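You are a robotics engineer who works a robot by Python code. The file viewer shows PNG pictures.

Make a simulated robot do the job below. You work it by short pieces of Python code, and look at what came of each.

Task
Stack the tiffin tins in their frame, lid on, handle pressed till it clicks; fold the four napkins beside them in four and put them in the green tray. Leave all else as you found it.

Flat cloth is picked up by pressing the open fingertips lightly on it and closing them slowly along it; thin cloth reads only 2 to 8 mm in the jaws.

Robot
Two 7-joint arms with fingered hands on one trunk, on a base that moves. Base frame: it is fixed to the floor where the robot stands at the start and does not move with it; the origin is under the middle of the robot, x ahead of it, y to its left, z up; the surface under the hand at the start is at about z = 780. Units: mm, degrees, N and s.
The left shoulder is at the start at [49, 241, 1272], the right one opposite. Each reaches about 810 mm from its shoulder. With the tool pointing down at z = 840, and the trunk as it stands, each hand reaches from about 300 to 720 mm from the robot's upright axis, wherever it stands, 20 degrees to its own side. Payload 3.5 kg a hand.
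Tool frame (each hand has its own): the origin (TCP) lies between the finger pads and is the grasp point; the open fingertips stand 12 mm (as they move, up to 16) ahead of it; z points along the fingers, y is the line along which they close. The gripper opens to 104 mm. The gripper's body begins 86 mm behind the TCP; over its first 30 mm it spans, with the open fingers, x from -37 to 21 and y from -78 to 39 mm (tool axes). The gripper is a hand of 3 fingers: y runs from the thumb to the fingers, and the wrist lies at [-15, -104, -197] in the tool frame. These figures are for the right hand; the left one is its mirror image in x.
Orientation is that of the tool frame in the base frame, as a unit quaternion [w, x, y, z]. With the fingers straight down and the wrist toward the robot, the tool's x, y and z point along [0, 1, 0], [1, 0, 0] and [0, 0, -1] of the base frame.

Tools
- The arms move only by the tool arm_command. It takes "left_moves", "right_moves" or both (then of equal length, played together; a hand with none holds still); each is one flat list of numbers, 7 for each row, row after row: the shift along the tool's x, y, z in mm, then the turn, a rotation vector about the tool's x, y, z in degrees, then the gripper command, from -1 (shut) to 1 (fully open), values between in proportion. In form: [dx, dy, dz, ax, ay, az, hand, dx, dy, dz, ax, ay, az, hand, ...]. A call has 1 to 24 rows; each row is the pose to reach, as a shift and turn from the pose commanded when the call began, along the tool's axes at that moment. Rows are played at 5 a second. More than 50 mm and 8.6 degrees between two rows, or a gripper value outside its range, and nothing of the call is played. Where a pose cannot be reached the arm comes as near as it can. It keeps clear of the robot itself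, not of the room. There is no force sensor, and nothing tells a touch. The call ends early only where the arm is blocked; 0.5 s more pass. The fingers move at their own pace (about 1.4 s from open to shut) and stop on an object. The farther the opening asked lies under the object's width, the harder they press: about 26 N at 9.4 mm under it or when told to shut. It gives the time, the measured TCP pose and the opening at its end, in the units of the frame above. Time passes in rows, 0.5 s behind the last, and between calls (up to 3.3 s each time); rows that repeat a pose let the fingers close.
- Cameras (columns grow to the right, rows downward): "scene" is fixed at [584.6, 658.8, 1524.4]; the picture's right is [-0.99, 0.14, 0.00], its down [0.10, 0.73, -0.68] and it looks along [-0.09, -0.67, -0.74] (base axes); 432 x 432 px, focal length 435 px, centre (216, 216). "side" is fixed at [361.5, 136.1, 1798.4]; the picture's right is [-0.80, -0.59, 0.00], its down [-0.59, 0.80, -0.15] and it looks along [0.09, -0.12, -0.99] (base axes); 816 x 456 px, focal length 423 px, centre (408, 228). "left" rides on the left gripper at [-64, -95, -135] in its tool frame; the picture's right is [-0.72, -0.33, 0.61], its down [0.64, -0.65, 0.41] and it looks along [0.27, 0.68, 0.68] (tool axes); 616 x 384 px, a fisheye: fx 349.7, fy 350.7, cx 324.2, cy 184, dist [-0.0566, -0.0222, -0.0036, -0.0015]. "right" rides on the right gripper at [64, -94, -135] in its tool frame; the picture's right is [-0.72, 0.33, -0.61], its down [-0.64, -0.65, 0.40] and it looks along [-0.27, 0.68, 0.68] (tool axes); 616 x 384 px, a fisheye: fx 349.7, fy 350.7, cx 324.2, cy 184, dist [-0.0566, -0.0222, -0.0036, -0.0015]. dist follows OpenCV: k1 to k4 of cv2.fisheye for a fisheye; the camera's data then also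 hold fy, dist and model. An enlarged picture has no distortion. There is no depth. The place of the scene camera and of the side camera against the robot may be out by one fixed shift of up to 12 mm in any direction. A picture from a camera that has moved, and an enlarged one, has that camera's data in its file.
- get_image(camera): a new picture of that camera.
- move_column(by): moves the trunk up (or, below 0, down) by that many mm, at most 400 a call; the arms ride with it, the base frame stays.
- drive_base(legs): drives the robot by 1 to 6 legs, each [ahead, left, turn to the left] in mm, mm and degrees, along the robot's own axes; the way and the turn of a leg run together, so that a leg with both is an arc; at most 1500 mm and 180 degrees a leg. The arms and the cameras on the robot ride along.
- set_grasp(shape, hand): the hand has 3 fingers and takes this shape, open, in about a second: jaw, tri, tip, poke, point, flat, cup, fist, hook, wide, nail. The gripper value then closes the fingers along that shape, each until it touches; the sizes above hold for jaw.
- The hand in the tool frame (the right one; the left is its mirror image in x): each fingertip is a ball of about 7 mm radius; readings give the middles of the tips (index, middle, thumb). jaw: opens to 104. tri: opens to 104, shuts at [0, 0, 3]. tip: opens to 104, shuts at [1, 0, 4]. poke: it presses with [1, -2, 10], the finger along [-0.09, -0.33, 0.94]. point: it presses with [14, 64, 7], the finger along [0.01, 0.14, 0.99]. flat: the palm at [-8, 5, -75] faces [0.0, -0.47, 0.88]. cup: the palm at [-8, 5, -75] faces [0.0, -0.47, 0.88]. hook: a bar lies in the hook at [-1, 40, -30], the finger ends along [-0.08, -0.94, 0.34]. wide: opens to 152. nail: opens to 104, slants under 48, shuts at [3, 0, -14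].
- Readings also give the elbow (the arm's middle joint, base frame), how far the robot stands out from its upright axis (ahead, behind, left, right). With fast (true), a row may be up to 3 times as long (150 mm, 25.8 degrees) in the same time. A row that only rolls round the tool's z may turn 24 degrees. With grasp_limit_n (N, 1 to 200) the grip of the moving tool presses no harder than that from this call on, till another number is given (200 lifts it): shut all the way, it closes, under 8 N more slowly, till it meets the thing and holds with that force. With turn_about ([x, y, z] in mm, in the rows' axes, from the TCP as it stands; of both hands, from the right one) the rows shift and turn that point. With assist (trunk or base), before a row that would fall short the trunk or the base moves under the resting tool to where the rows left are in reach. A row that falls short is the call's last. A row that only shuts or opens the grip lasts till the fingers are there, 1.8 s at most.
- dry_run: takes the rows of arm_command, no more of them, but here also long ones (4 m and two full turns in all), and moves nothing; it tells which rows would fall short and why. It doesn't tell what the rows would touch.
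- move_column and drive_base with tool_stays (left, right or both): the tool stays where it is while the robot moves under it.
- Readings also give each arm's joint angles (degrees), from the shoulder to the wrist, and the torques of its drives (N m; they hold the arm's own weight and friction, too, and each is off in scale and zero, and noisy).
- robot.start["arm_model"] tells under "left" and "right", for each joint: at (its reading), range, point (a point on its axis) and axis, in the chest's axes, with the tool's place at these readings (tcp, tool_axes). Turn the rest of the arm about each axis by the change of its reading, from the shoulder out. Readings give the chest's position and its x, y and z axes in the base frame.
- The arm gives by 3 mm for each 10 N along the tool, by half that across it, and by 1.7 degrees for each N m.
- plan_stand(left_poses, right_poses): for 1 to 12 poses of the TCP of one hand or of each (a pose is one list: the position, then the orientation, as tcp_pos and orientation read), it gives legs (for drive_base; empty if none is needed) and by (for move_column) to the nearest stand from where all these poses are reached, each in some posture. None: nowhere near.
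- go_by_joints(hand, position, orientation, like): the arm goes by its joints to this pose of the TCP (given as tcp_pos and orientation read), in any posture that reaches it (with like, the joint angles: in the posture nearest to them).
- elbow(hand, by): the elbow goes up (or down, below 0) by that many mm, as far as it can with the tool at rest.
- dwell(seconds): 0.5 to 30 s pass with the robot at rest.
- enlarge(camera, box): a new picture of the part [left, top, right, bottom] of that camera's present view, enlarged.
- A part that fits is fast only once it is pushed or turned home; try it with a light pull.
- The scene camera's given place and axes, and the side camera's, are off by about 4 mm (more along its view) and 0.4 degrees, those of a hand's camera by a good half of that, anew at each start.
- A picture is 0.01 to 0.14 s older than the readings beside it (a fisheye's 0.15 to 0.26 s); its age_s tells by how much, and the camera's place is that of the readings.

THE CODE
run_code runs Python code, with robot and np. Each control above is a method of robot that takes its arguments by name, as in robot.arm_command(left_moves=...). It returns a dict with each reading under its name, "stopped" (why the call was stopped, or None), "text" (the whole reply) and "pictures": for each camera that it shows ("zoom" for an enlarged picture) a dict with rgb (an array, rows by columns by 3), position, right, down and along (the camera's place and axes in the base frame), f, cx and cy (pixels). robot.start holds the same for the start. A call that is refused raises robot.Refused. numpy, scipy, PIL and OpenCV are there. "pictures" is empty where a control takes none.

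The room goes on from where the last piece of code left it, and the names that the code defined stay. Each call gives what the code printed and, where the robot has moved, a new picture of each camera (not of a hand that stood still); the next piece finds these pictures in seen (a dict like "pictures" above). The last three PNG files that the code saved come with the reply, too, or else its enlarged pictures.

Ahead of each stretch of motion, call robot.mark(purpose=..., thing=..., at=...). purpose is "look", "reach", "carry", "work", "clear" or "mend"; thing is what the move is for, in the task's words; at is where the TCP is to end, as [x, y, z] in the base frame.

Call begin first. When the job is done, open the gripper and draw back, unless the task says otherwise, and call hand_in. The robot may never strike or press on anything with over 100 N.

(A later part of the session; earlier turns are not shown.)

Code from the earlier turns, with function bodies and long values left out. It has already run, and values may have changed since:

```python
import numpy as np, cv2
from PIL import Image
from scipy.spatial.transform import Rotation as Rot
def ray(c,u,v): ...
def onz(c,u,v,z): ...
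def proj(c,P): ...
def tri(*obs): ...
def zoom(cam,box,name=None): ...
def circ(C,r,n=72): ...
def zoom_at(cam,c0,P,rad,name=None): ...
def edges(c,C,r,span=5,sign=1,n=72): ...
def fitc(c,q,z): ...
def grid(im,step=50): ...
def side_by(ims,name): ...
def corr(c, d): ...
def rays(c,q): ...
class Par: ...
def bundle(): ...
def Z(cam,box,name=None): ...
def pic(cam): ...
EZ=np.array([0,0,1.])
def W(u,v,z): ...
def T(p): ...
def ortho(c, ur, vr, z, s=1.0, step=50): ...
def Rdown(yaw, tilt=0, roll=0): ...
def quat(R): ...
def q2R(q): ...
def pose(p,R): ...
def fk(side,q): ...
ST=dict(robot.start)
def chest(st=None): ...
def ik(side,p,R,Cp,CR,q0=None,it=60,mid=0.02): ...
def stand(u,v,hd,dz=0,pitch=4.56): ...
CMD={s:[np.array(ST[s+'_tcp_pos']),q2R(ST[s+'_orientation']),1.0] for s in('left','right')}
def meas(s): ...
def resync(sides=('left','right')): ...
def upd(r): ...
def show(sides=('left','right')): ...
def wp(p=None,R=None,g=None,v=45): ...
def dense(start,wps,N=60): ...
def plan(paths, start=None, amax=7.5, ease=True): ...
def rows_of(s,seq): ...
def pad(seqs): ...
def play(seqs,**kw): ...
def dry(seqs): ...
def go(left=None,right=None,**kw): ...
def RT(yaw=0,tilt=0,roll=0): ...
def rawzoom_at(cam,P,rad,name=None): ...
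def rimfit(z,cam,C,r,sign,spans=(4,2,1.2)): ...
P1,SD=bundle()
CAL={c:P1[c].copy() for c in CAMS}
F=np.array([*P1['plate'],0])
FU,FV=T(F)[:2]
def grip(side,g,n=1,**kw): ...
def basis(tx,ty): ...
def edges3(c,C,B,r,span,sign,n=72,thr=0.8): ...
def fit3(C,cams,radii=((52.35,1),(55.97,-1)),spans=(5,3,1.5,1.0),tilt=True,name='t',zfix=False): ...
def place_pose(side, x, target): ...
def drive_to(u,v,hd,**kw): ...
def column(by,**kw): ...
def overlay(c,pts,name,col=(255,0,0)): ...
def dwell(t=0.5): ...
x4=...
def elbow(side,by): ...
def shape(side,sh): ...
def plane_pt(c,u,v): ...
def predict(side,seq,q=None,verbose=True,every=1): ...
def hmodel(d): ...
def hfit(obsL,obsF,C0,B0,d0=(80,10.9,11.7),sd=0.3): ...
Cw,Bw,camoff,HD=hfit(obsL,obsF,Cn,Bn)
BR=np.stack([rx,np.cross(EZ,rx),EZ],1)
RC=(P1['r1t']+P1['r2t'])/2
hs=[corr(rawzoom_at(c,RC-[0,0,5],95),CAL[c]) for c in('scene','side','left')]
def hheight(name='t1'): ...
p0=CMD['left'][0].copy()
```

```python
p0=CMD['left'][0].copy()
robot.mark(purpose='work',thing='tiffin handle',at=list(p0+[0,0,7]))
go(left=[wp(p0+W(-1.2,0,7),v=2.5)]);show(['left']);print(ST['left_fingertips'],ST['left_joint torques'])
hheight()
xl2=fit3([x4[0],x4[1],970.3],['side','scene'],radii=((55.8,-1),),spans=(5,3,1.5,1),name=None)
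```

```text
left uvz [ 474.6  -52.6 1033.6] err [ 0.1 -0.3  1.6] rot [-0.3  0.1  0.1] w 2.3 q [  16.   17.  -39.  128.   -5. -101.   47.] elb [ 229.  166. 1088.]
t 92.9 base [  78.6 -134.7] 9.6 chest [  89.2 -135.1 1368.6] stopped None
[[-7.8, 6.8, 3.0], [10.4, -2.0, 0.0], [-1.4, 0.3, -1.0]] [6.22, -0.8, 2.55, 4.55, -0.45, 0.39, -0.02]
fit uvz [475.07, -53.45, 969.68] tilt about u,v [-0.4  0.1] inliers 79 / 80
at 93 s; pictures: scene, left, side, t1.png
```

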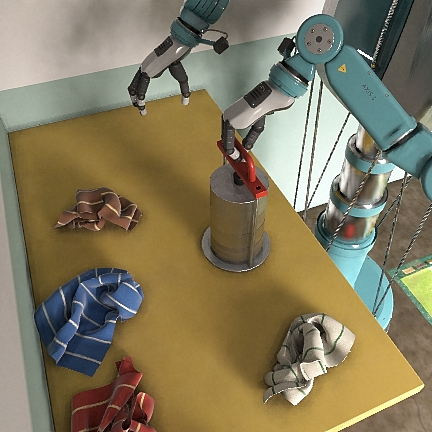

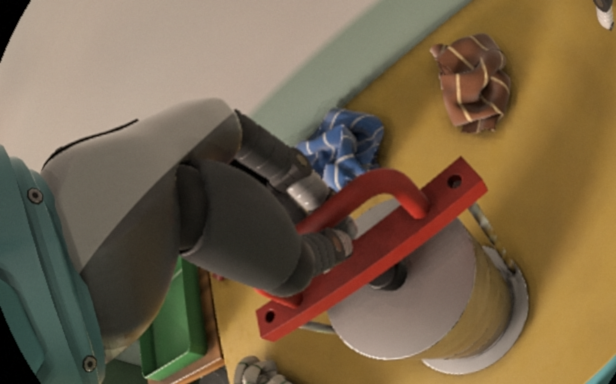

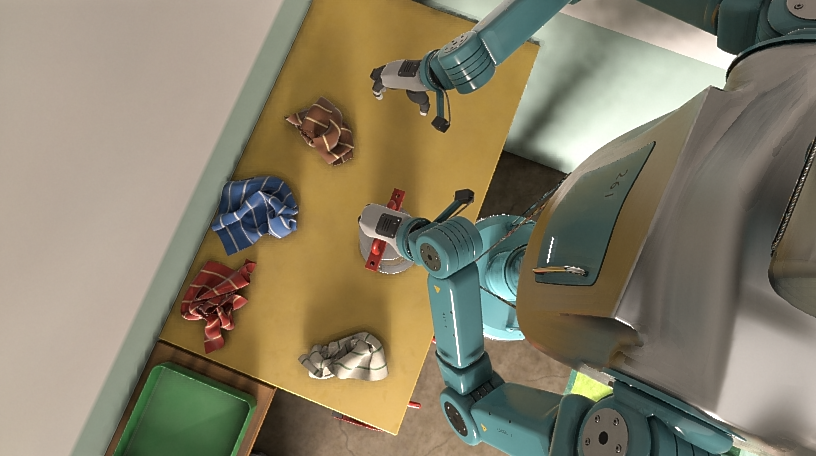

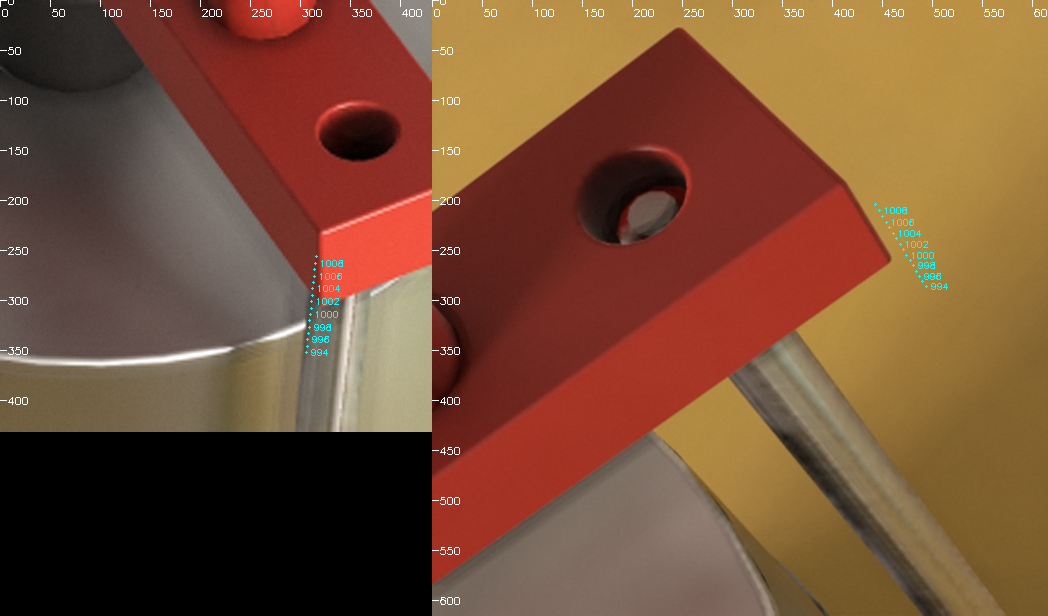

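```python
p0=CMD['left'][0].copy()
tg=np.array([p0[0],p0[1],1002.0])
robot.mark(purpose='work',thing='tiffin handle',at=[p0[0],p0[1],1009])
go(left=[wp([p0[0],p0[1],1013],v=6),wp(tg,v=3)]);show(['left']);print(ST['left_fingertips'],ST['left_joint torques'])
hheight()
```

```text
left uvz [ 474.8  -52.6 1010.9] err [ 0.3 -0.4  8.9] rot [-0.5 -0.7  0.2] w 0.0 q [ 13.  18. -40. 126.  -7. -95.  48.] elb [ 216.  171. 1086.]
t 94.7 base [  78.6 -134.7] 9.6 chest [  87.8 -135.2 1368.7] stopped None
[[-8.6, 5.0, 3.1], [9.8, -4.5, -1.3], [-0.8, 1.6, -1.0]] [0.8, 1.53, 0.45, -0.55, 0.61, -0.33, -0.05]
at 95 s; pictures: scene, left, side, t1.png
```

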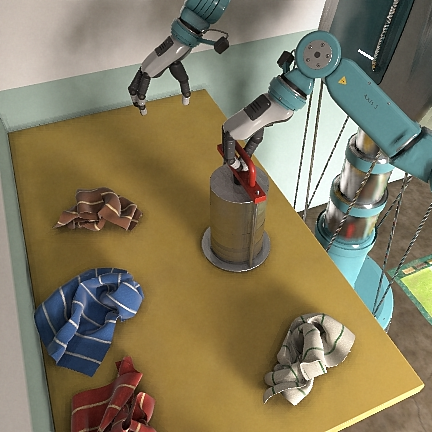

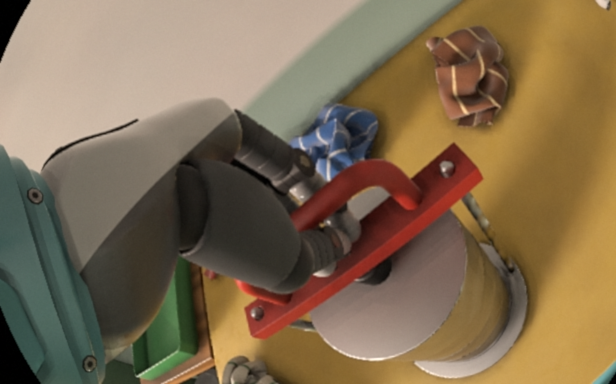

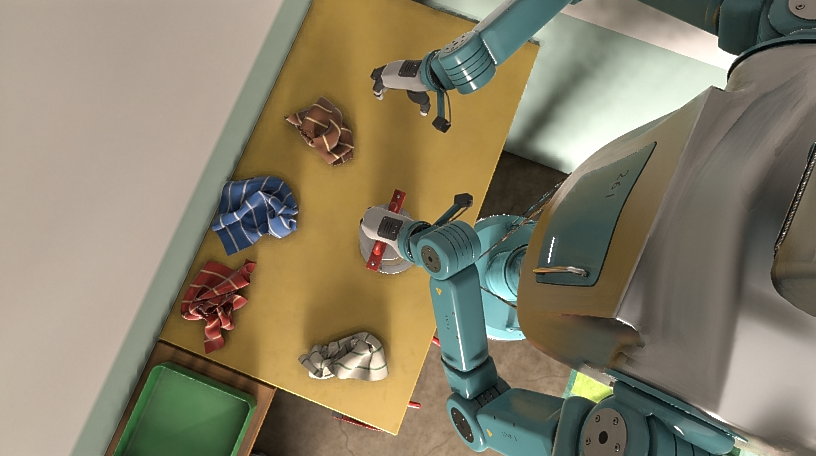

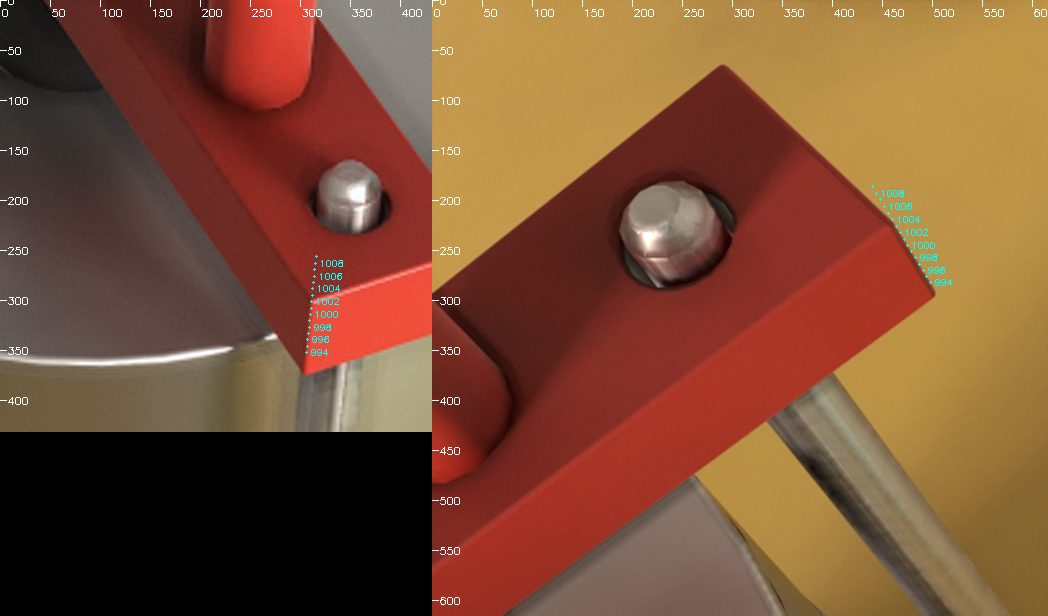

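```python
K=np.array([xl2[0],xl2[1],987.3])
ims=[]
for cam in('scene','left','right'):
    try:
        c=corr(rawzoom_at(cam,K-[0,0,5],32),CAL[cam]);im=c['rgb'].copy()
        for p in proj(c,np.vstack([circ(K,12,24),circ(K-[0,0,17.5],11,24)])): cv2.circle(im,(int(p[0]),int(p[1])),1,(0,255,255),-1)
        ims.append(im)
    except Exception as e: print(cam,e)
side_by(ims,'t1')
```

```text
right -12 is not a number from 0 to 616
at 95 s; pictures: t1.png
```

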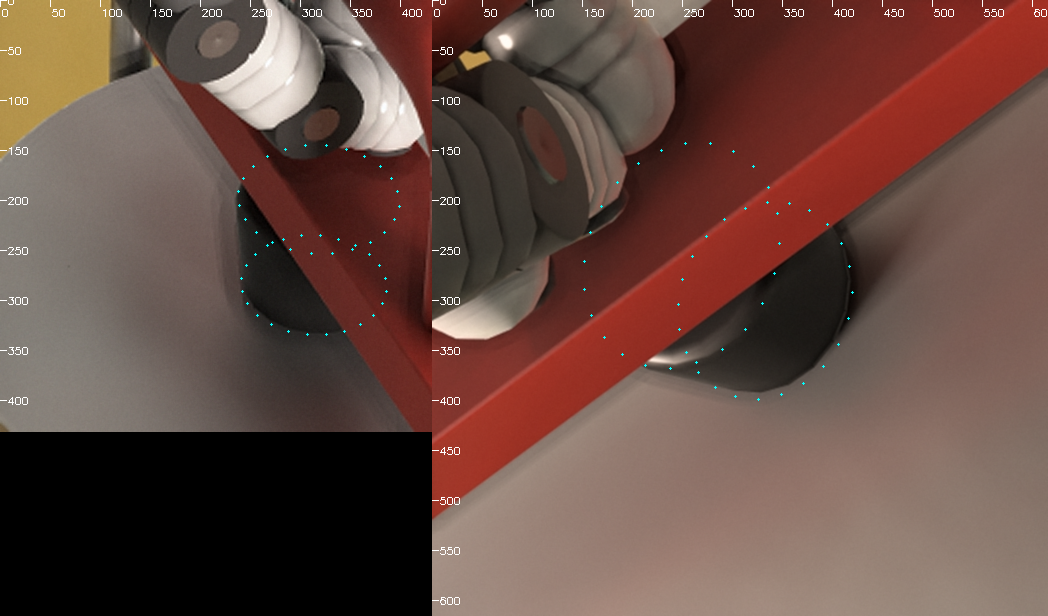

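```python
p0=CMD['left'][0].copy()
go(left=[wp(p0-[0,0,5],v=2.5)]);show(['left']);print(ST['left_fingertips'],ST['left_joint torques'])
hheight()
```

```text
left uvz [ 475.2  -52.7 1010.6] err [ 0.7 -0.5 13.6] rot [-0.8 -1.2  0.2] w 0.0 q [ 13.  18. -40. 126.  -8. -94.  49.] elb [ 215.  173. 1085.]
t 95.4 base [  78.6 -134.7] 9.6 chest [  87.1 -135.1 1368.8] stopped None
[[-9.3, 4.1, 2.3], [10.7, -5.1, -0.8], [-0.8, 1.6, -1.0]] [-1.91, 2.17, -0.7, -3.17, 1.4, -0.86, -0.13]
at 95 s; pictures: scene, side, t1.png
```

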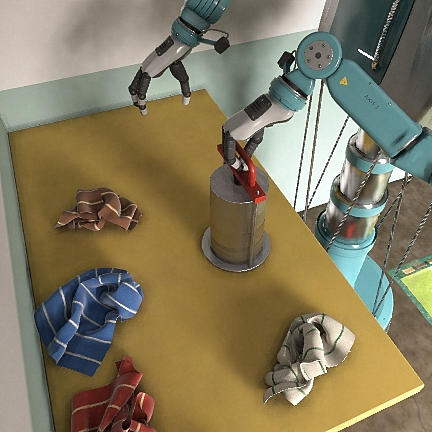

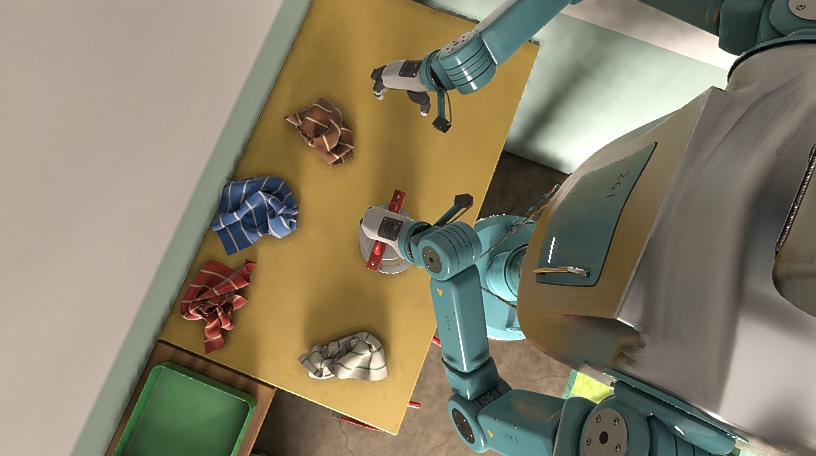

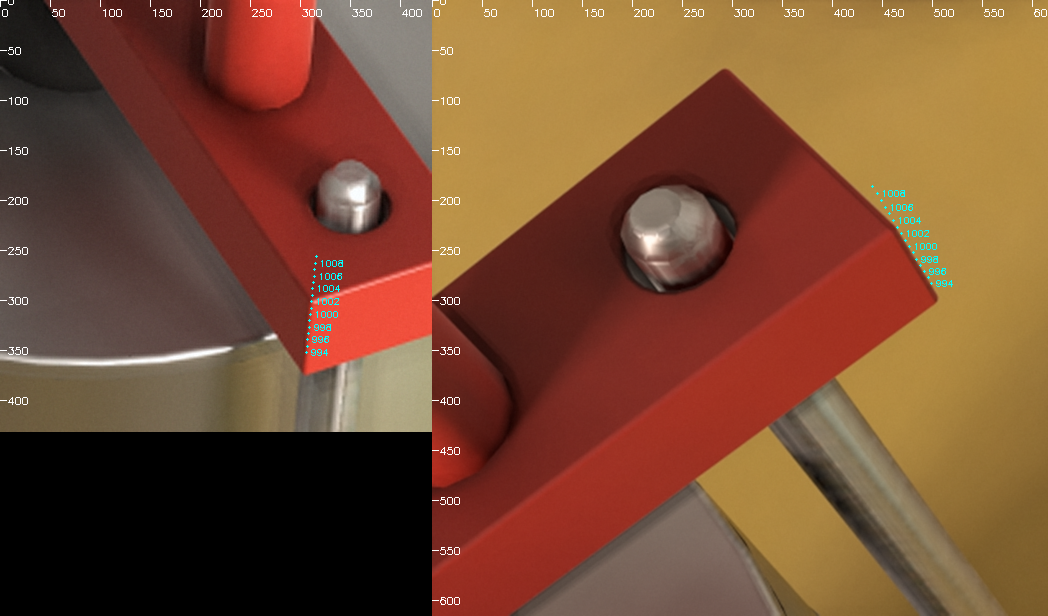

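```python
def force(side,tau0):
    q=np.array(ST[side+'_joint angles']);Cp,CR=chest();p,R,pts,ax=fk(side,q)
    J=np.array([CR@np.cross(ax[i],(p-pts[i])/1000) for i in range(7)])
    return T(np.linalg.lstsq(J,np.array(ST[side+'_joint torques'])-tau0,rcond=None)[0])
tau0=np.array([5.7,-0.05,2.23,4.73,-0.48,0.57,0.06]);print('press force',force('left',tau0))
p0=CMD['left'][0].copy()
robot.mark(purpose='work',thing='tiffin handle',at=[p0[0],p0[1],1027])
go(left=[wp([p0[0]+0.5,p0[1],1020],v=7),wp([p0[0]+0.5,p0[1],1027.5],v=2.5)]);show(['left']);print(ST['left_fingertips'],ST['left_joint torques'],force('left',tau0))
hheight()
xl2=fit3([x4[0],x4[1],970.3],['side','scene'],radii=((55.8,-1),),spans=(5,3,1.5,1),name=None)
```

```text
press force [  3.7  -2.4 -25.2]
left uvz [ 474.7  -52.5 1028.5] err [-0.2 -0.1  1. ] rot [-0.2 -0.   0.1] w 0.0 q [  15.   17.  -39.  128.   -6. -100.   47.] elb [ 226.  165. 1087.]
t 97.3 base [  78.6 -134.7] 9.6 chest [  88.9 -135.1 1368.6] stopped None
[[-10.5, 4.6, 3.2], [9.6, -6.1, -1.8], [-0.8, 3.6, -2.0]] [6.11, -1.0, 2.58, 4.71, -0.33, 0.39, -0.03] [ 0.8 -1.2  0.2]
fit uvz [477.13, -53.22, 969.68] tilt about u,v [-0.4  0.1] inliers 85 / 93
at 97 s; pictures: scene, left, side, t1.png
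```

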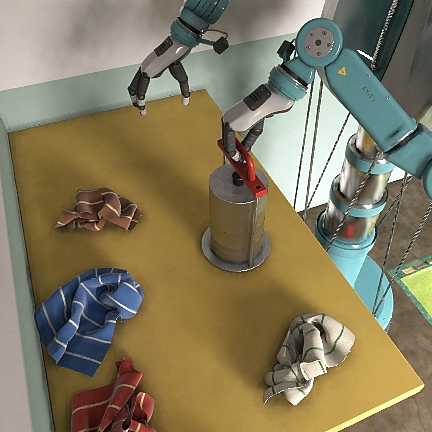

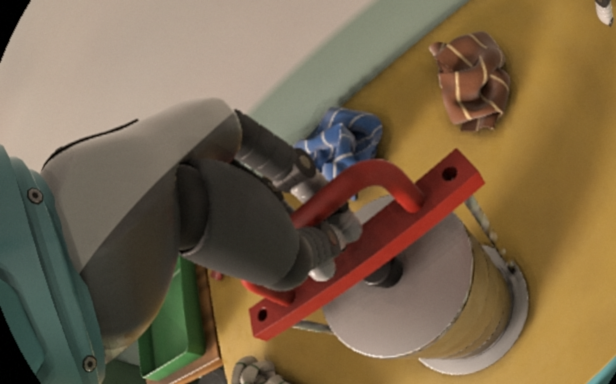

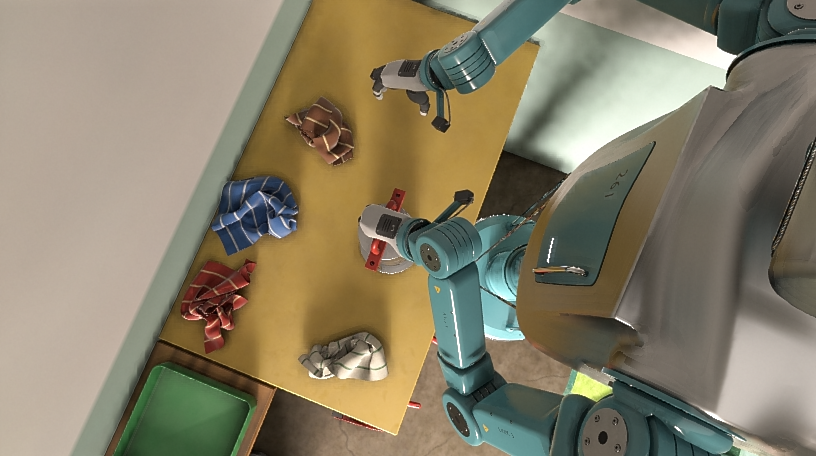

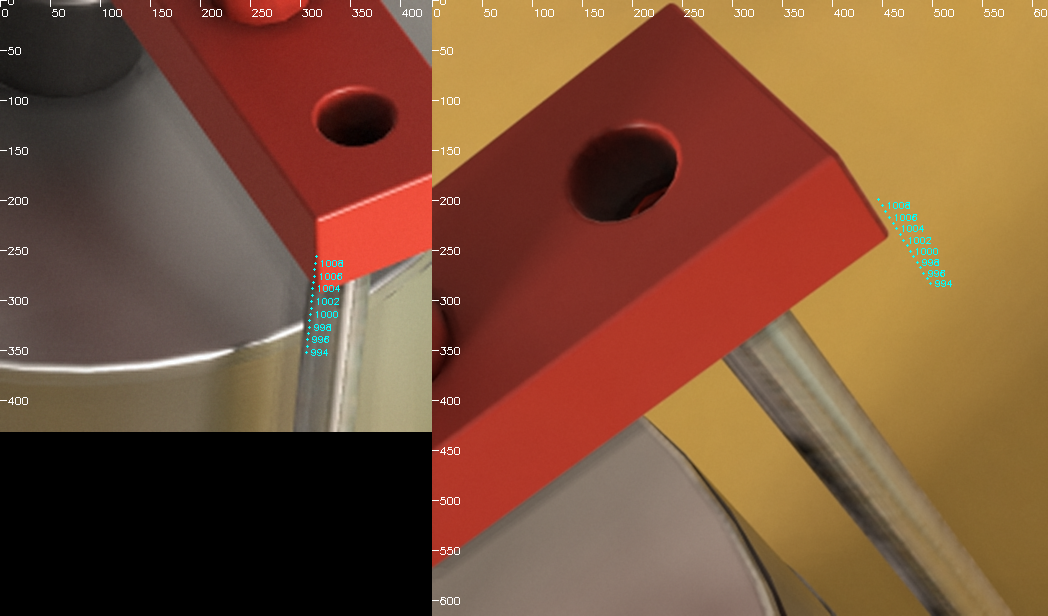

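```python
xp=fit3(F+[0,0,787.8],['side','scene'],radii=((74.71,-1),),name='t2',spans=(4,3,1.5,1));print(FU,FV)
a=Z('scene',[195,130,285,280],'t1')
a=Z('left',[230,130,540,384],'t3')
```

```text
fit uvz [475.42, -52.78, 787.73] tilt about u,v [-0.2  0.1] inliers 73 / 74
474.98203739250505 -52.85982044285693
at 97 s; pictures: t2.png, t1.png, t3.png
```

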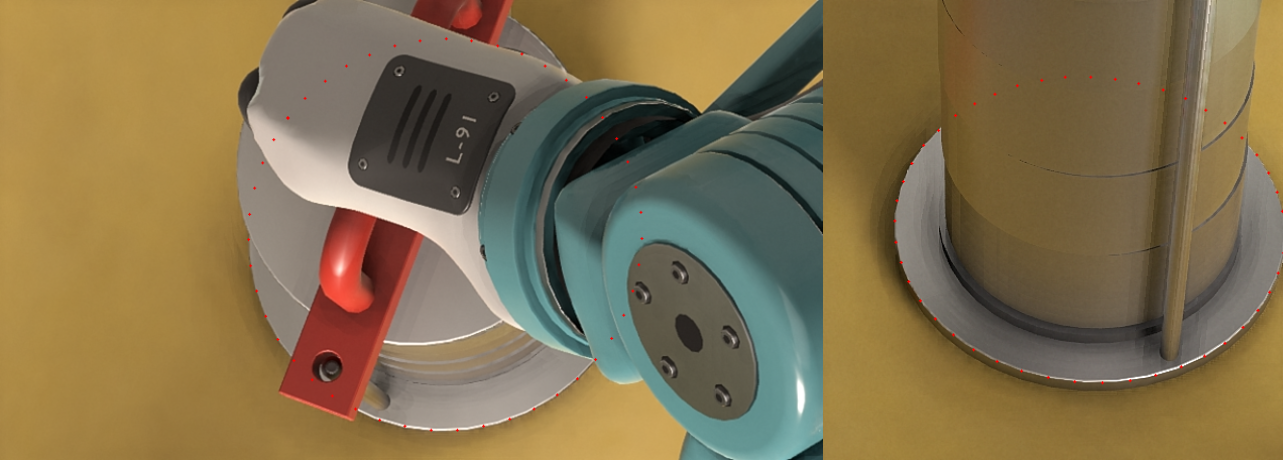

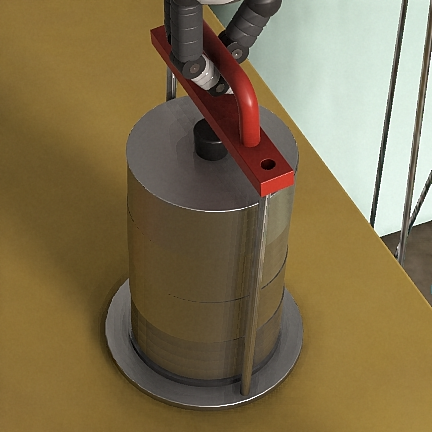

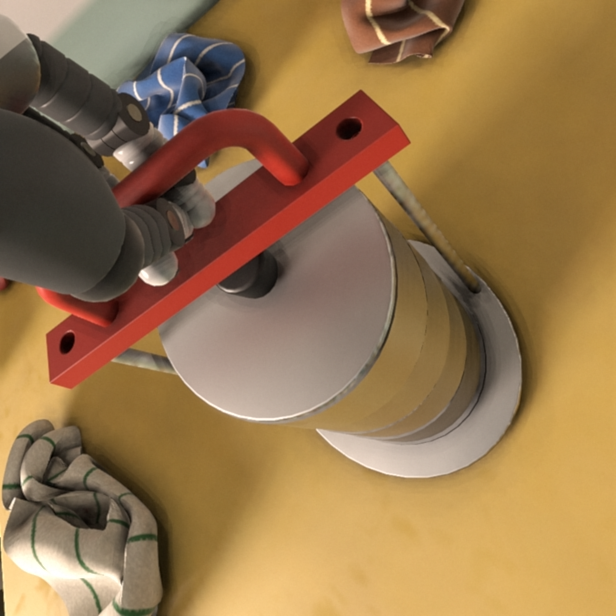

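```python
p0=CMD['left'][0].copy()
robot.mark(purpose='work',thing='tiffin handle',at=[p0[0],p0[1],1008])
go(left=[wp([p0[0],p0[1],1034.5],v=5)]);show(['left'])
c=corr(rawzoom_at('side',RC,95),CAL['side']);Image.fromarray(c['rgb']).save('t2.png')
hheight()
```

```text
left uvz [ 474.8  -52.2 1035.4] err [-0.2  0.2  0.9] rot [-0.3  0.1  0.3] w 0.0 q [  16.   17.  -39.  128.   -6. -101.   46.] elb [ 229.  164. 1088.]
t 98.0 base [  78.6 -134.7] 9.6 chest [  89.1 -135.2 1368.6] stopped None
at 98 s; pictures: scene, left, side, t2.png, t1.png
```

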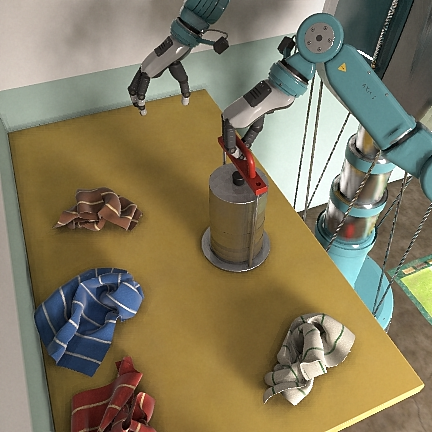

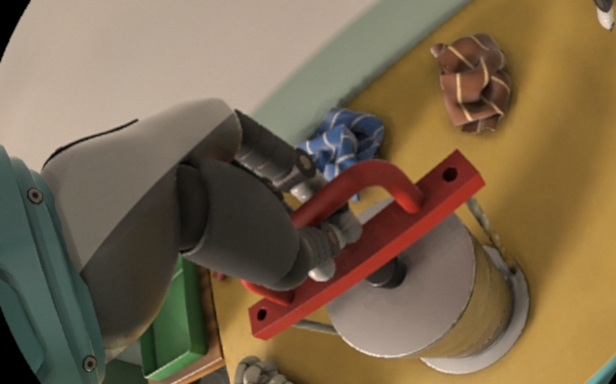

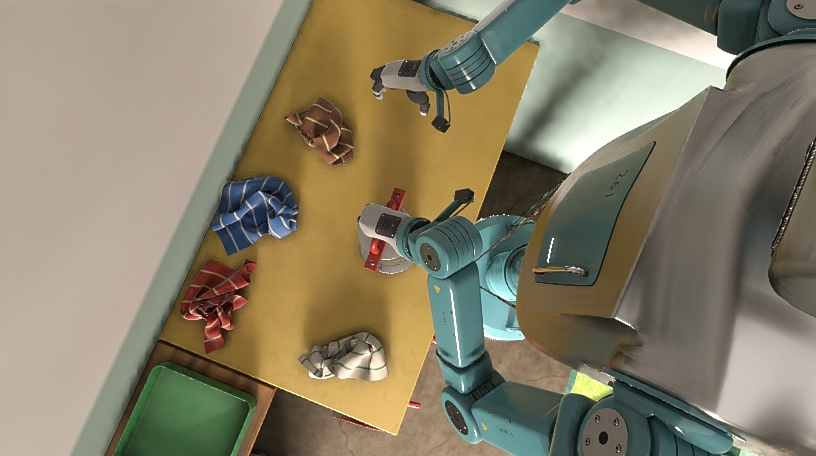

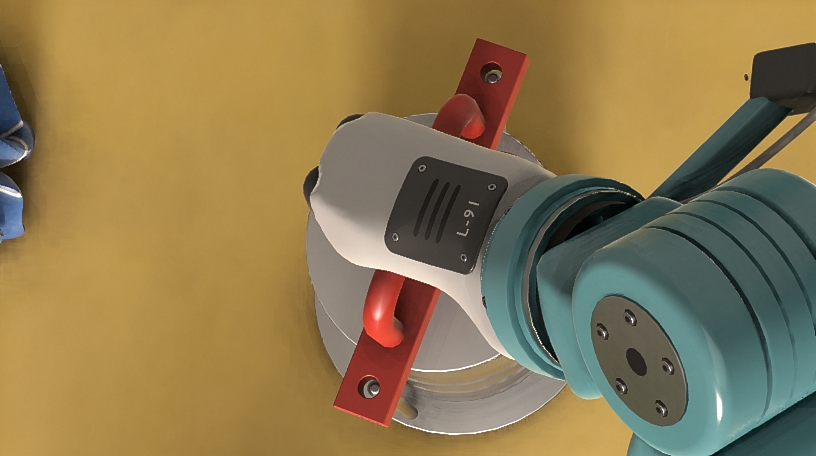

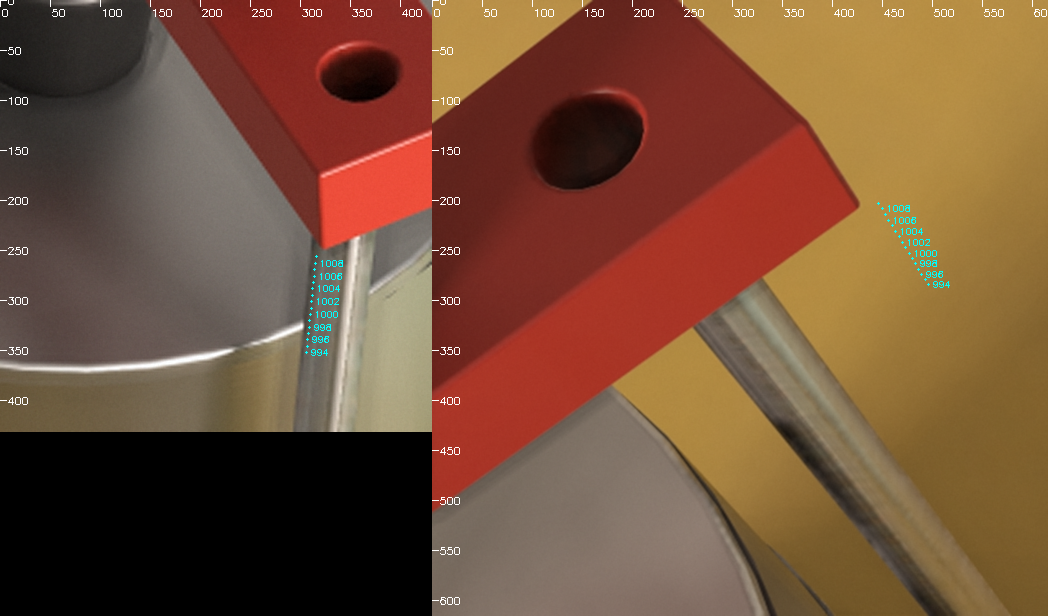

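```python
Cn=RC+[0,0,14];M=hmodel(HD)
hz=[corr(rawzoom_at('left',Cn+BR@M[k]-[0,0,3],24),CAL['left']) for k in('hole1','hole2')]
hs=[corr(rawzoom_at(c,Cn+BR@M[k]-[0,0,3],24),CAL[c]) for c in('scene','side') for k in('hole1','hole2')]
side_by([c['rgb'] for c in hz],'t1');side_by([c['rgb'] for c in hs[:2]],'t2');side_by([c['rgb'] for c in hs[2:]],'t3')
```

```text
at 98 s; pictures: t1.png, t2.png, t3.png
```

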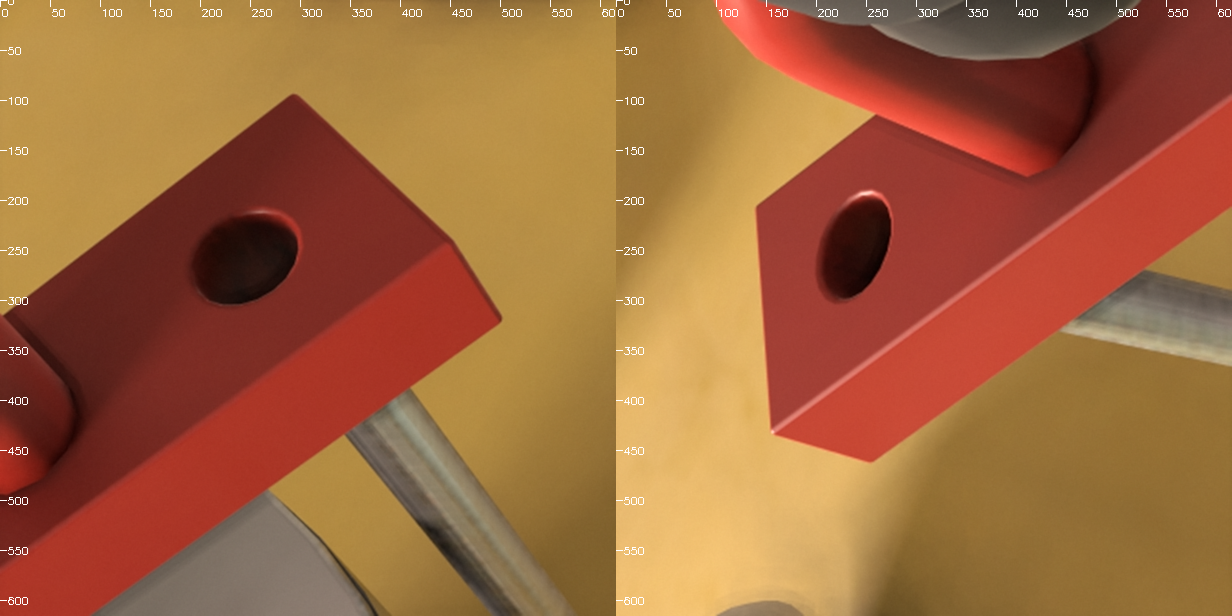

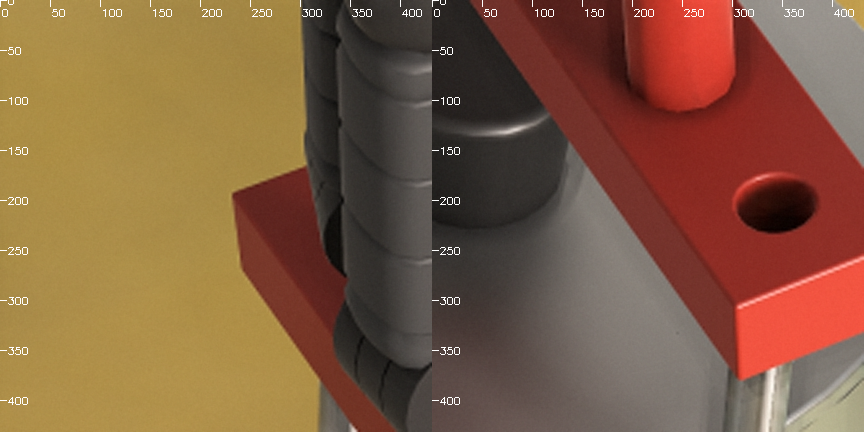

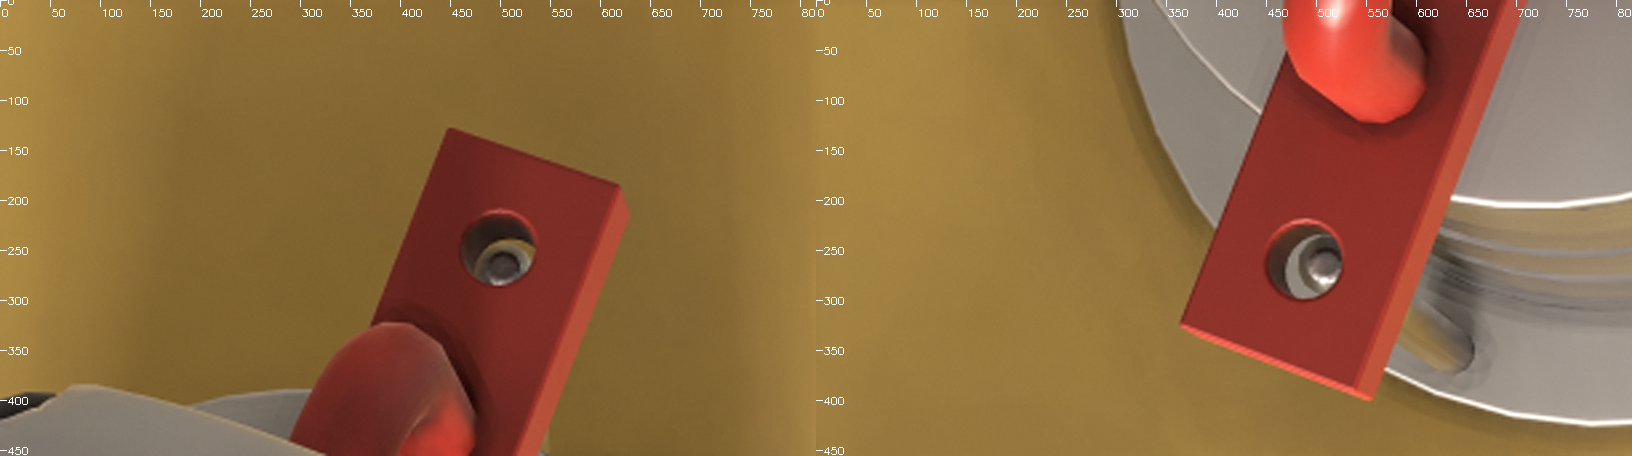

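```python
obsL=[(hz[0],'hole1',246,257),(hz[0],'k2',294,94),(hz[0],'k1',453,243),(hz[0],'k1b',502,320),(hz[1],'hole2',238,246),(hz[1],'k4',140,208),(hz[1],'k3',157,432),(hz[1],'k3b',257,462)]
obsF=[(hs[0],'k2',233,194),(hs[0],'k2b',241,268),(hs[1],'hole2',344,202),(hs[1],'k4',305,307),(hs[1],'k4b',307,380),(hs[2],'hole1',499,248),(hs[2],'k2',449,127),(hs[2],'k1',619,186),(hs[2],'k1b',629,212),(hs[3],'hole2',489,259),(hs[3],'k4',365,325),(hs[3],'k3',540,388),(hs[3],'k3b',555,400)]
Cw,Bw,camoff,_=hfit(obsL,obsF,Cn,BR,HD,0.1)
r1=onz(hs[2],503,265,1007.5);r2=onz(hs[3],508,264,1007.5)
print('rods now',T(r1),T(r2))
for k in(-68.05,68.05): print('hole bottom',T(Cw+Bw@[k,0,-11.7]).round(2).tolist())
print('rot needed',T(np.degrees(Rot.from_matrix(BR@Bw.T).as_rotvec())))
```

```text
centre [ 475.6  -51.9 1022.8] axes [-0.0081, 0.9998, 0.0165] [0.1033, -0.0155, 0.9945] dims [79.8 10.7 11.7] cam off [-0.4 -0.  -0.4] cost 6.8
rods now [ 476.4 -121.  1007.5] [ 474.6   15.4 1007.5]
hole bottom [474.93, -119.73, 1010.04]
hole bottom [473.82, 16.35, 1012.28]
rot needed [-0.9 -5.9  0.4]
at 98 s; pictures: none, as the robot has not moved
```

```python
RC2=(r1+r2)/2;rx=r2-r1;rx/=np.linalg.norm(rx);BR=np.stack([rx,np.cross(EZ,rx),EZ],1)
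dR=BR@Bw.T;p,R,_=CMD['left']
R1=dR@R;p1=np.array([RC2[0],RC2[1],1022.0])-dR@(Cw-p);print(T(p1))
zc=p1[2]-(1022-1002.3)-5   # commanded height at which the tips bear on the bar
robot.mark(purpose='work',thing='tiffin handle',at=[p1[0],p1[1],1008])
go(left=[wp(p1,R1,v=3),wp([p1[0],p1[1],zc],v=5),wp([p1[0],p1[1],zc-18],v=3)]);show(['left']);print(ST['left_fingertips'],ST['left_joint torques'],force('left',tau0))
hheight()
```

```text
[ 473.7  -53.1 1033.6]
left uvz [ 476.1  -53.2 1009.4] err [ 2.4 -0.1 18.5] rot [-0.7 -1.8  0.2] w 0.0 q [ 10.  21. -43. 127. -14. -88.  52.] elb [ 199.  184. 1085.]
t 100.9 base [  78.6 -134.7] 9.6 chest [  86.8 -135.  1368.8] stopped None
[[-8.5, 3.1, 2.4], [9.8, -7.6, -3.3], [0.1, 5.2, -1.7]] [-6.1, 2.77, -2.91, -5.69, 3.18, -1.86, -0.28] [ -0.4  -2.8 -32.1]
at 101 s; pictures: scene, left, side, t1.png
```

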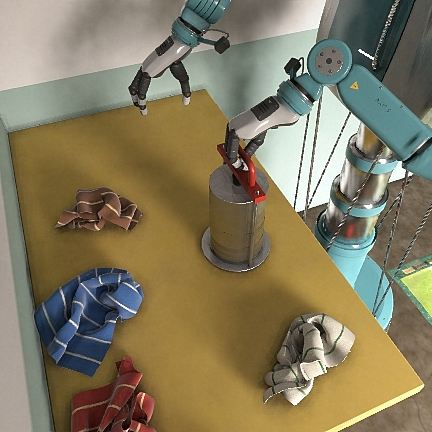

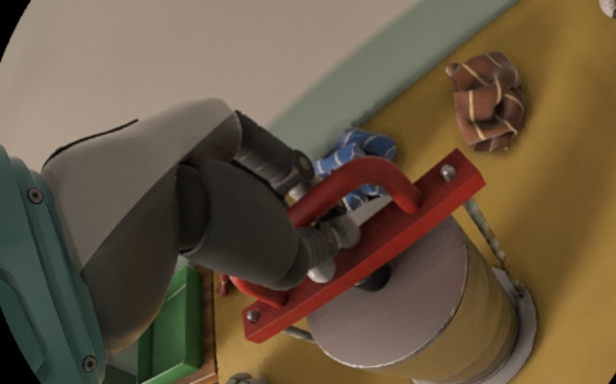

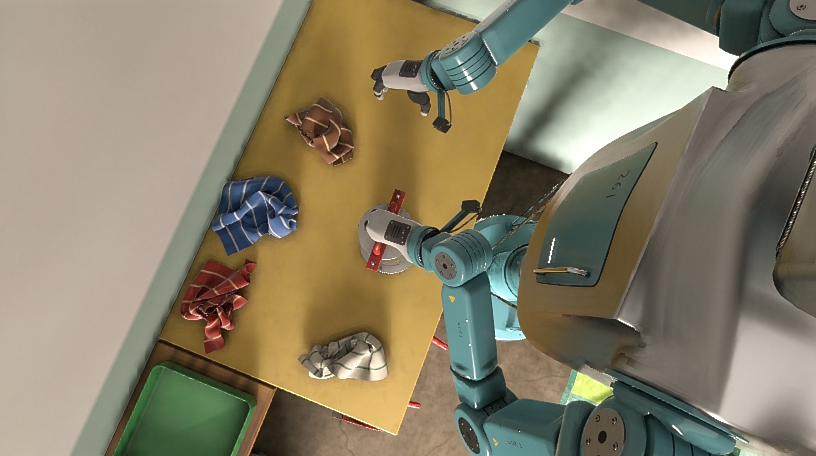

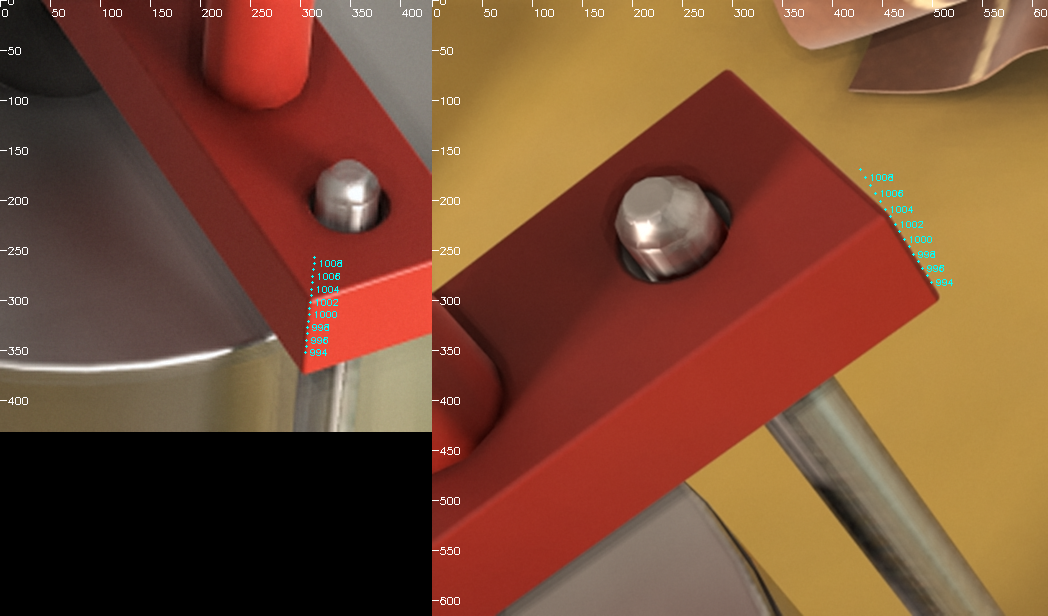

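```python
def hread(name=None):
    c=corr(rawzoom_at('scene',P1['r2t']-[0,0,10],24),CAL['scene'])
    if name: Image.fromarray(c['rgb']).save(name+'.png')
    im=c['rgb'].astype(int);m=(im[...,0]>190)&(im[...,1]<110)&(im[...,2]<100);m[:,:295]=0;m[:,330:]=0;m[:150]=0
    ys=np.nonzero(m.sum(1)>6)[0];return ys.max() if len(ys) else None
print('seat px',hread())
pz=CMD['left'][0].copy()
robot.mark(purpose='work',thing='tiffin handle',at=[pz[0],pz[1],1013])
for z,v in((1010,6),(1013,2)):
    go(left=[wp([pz[0]+1,pz[1],z],v=v)],grasp_limit_n=6);show(['left']);print(ST['left_fingertips'],ST['left_joint torques'],force('left',tau0),'px',hread('t%d'%(z-1008)))
```

```text
seat px 371
left uvz [ 473.8  -53.4 1011.3] err [-0.9  0.   1.3] rot [-0.1 -0.  -0.1] w 0.0 q [ 10.  20. -42. 128. -13. -91.  51.] elb [ 204.  181. 1084.]
t 102.1 base [  78.6 -134.8] 9.6 chest [  88.9 -135.3 1368.4] stopped None
[[-8.9, 6.6, 3.4], [10.4, -5.8, -2.8], [-1.8, 2.3, 0.2]] [5.01, -0.61, 2.37, 4.78, -0.35, 0.4, -0.03] [-1.1 -0.2  0. ] px 371
left uvz [ 473.9  -53.5 1013.6] err [-0.7 -0.1  0.6] rot [0. 0. 0.] w 0.0 q [ 11.  20. -42. 128. -13. -91.  51.] elb [ 204.  180. 1084.]
t 102.8 base [  78.6 -134.7] 9.6 chest [  89.  -135.2 1368.6] stopped None
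[[-8.9, 6.6, 3.4], [10.4, -5.8, -2.8], [-1.8, 2.3, 0.2]] [5.35, -0.5, 2.64, 5.89, -0.84, 0.68, 0.06] [-2.9  1.1  3.4] px 371
at 103 s; pictures: scene, left, side, t2.png, t5.png
```

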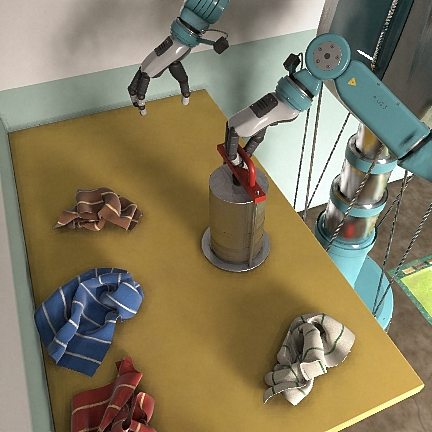

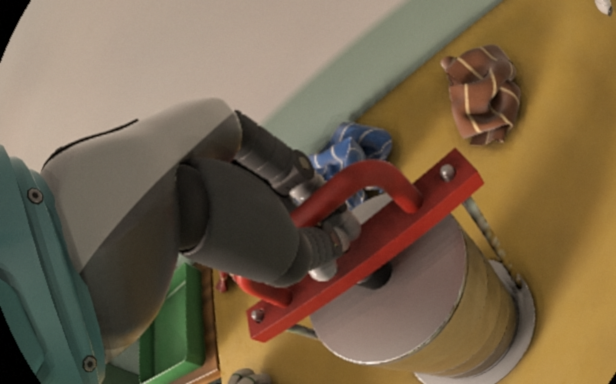

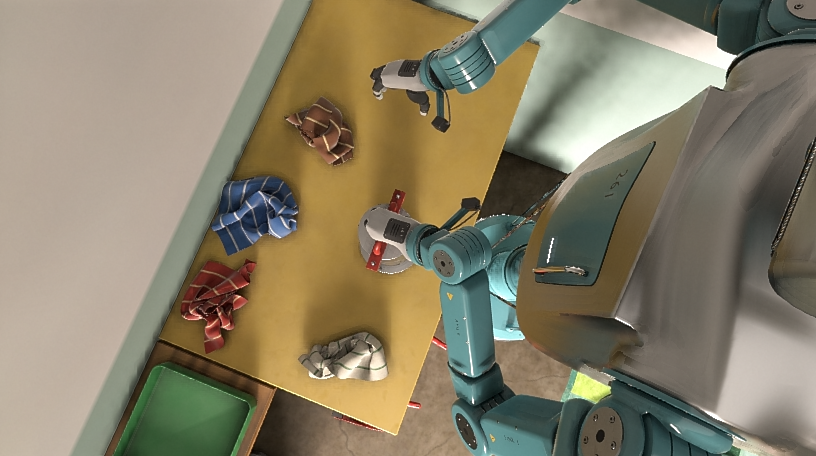

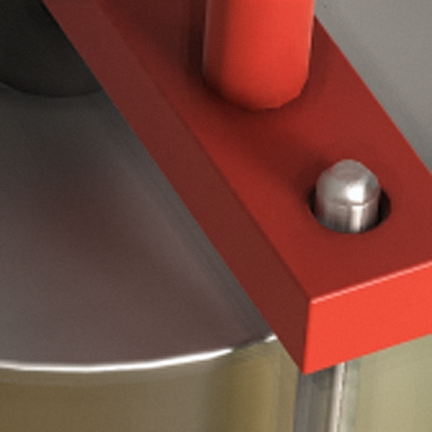

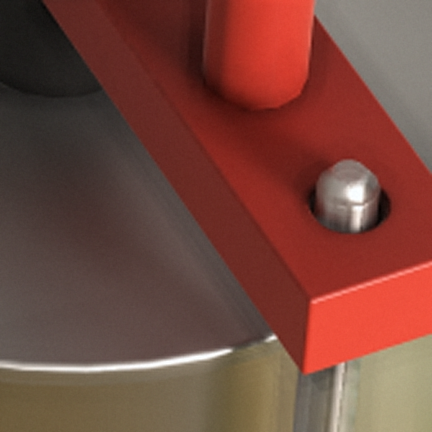

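```python
go(left=[wp([pz[0]+1,pz[1],1014.7],v=2)]);show(['left']);print(ST['left_fingertips'],ST['left_joint torques'],force('left',tau0),'px',hread('t1'))
xp=fit3(F+[0,0,787.8],['side','scene'],radii=((74.71,-1),),name=None,spans=(4,3,1.5,1))
```

```text
left uvz [ 473.6  -53.4 1014.7] err [-1.1 -0.   0. ] rot [0. 0. 0.] w 0.0 q [ 11.  20. -42. 128. -13. -92.  51.] elb [ 204.  180. 1084.]
t 103.3 base [  78.6 -134.7] 9.6 chest [  89.1 -135.2 1368.6] stopped None
[[-8.9, 6.6, 3.4], [10.4, -5.8, -2.8], [-1.8, 2.3, 0.2]] [6.59, -0.97, 3.06, 6.27, -0.84, 0.75, 0.05] [-1.4  0.3  4.7] px 371
fit uvz [475.47, -52.72, 787.8] tilt about u,v [-0.1  0.1] inliers 68 / 72
at 103 s; pictures: scene, side, t1.png
```

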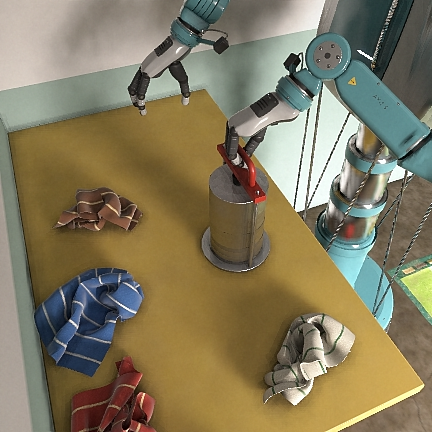

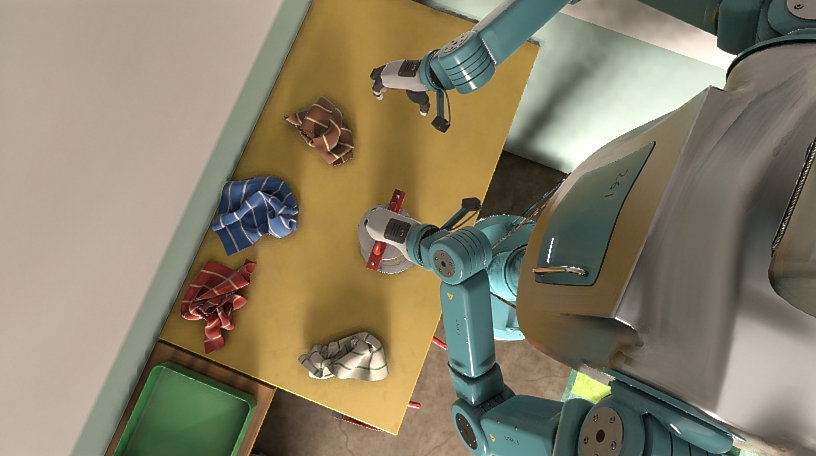

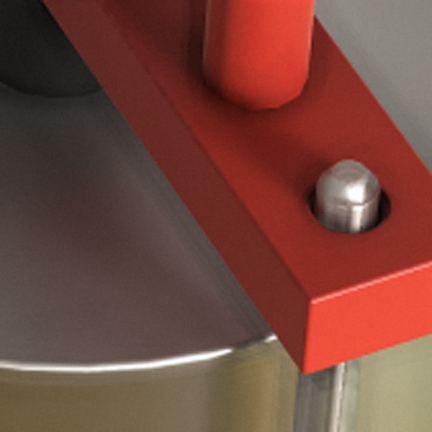

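```python
p,R,_=CMD['left']
robot.mark(purpose='clear',thing='tiffin handle',at=list(W(520,170,1070)))
play({'left':[(p-[0,0,1.5],R,0.3)]},grasp_limit_n=200)
grip('left',0.3)
print(ST['left_width'],hread())
s=plan({'left':[wp(p+[0,0,62],v=25),wp(W(490,40,1078)),wp(W(520,170,1060),RT(-5))]})
r=dry(s)
if 'every row' in r['text'] and ST['left_width']>50:
    play(s);show();print('px',hread('t1'))
    a=Z('scene',[195,130,285,280],'t2')
```

```text
66.8 371
9 rows: every row is in reach
left fingertips at the last pose, as now bent (base frame): [[499.0, 298.0, 1057.0], [495.0, 316.0, 1057.0], [416.0, 293.0, 1058.0]]
left uvz [ 519.5  170.3 1061.1] err [-0.5  0.3  1.1] rot [-0.2  0.   0.4] w 67.7 q [  3.  48.  -2. 125.  37. -80.  28.] elb [ 185.  324. 1168.]
right uvz [ 540.2 -300.9 1001.4] err [ 0.2 -0.9  1.4] rot [ 0.3 -0.1  0.1] w 76.6 q [ 57.  35. -79. 107.  25. -76.  74.] elb [ 290. -546. 1220.]
t 107.3 base [  78.6 -134.7] 9.6 chest [  89.  -135.3 1368.5] stopped None
px 372
at 107 s; pictures: scene, left, side, t1.png, t2.png
```

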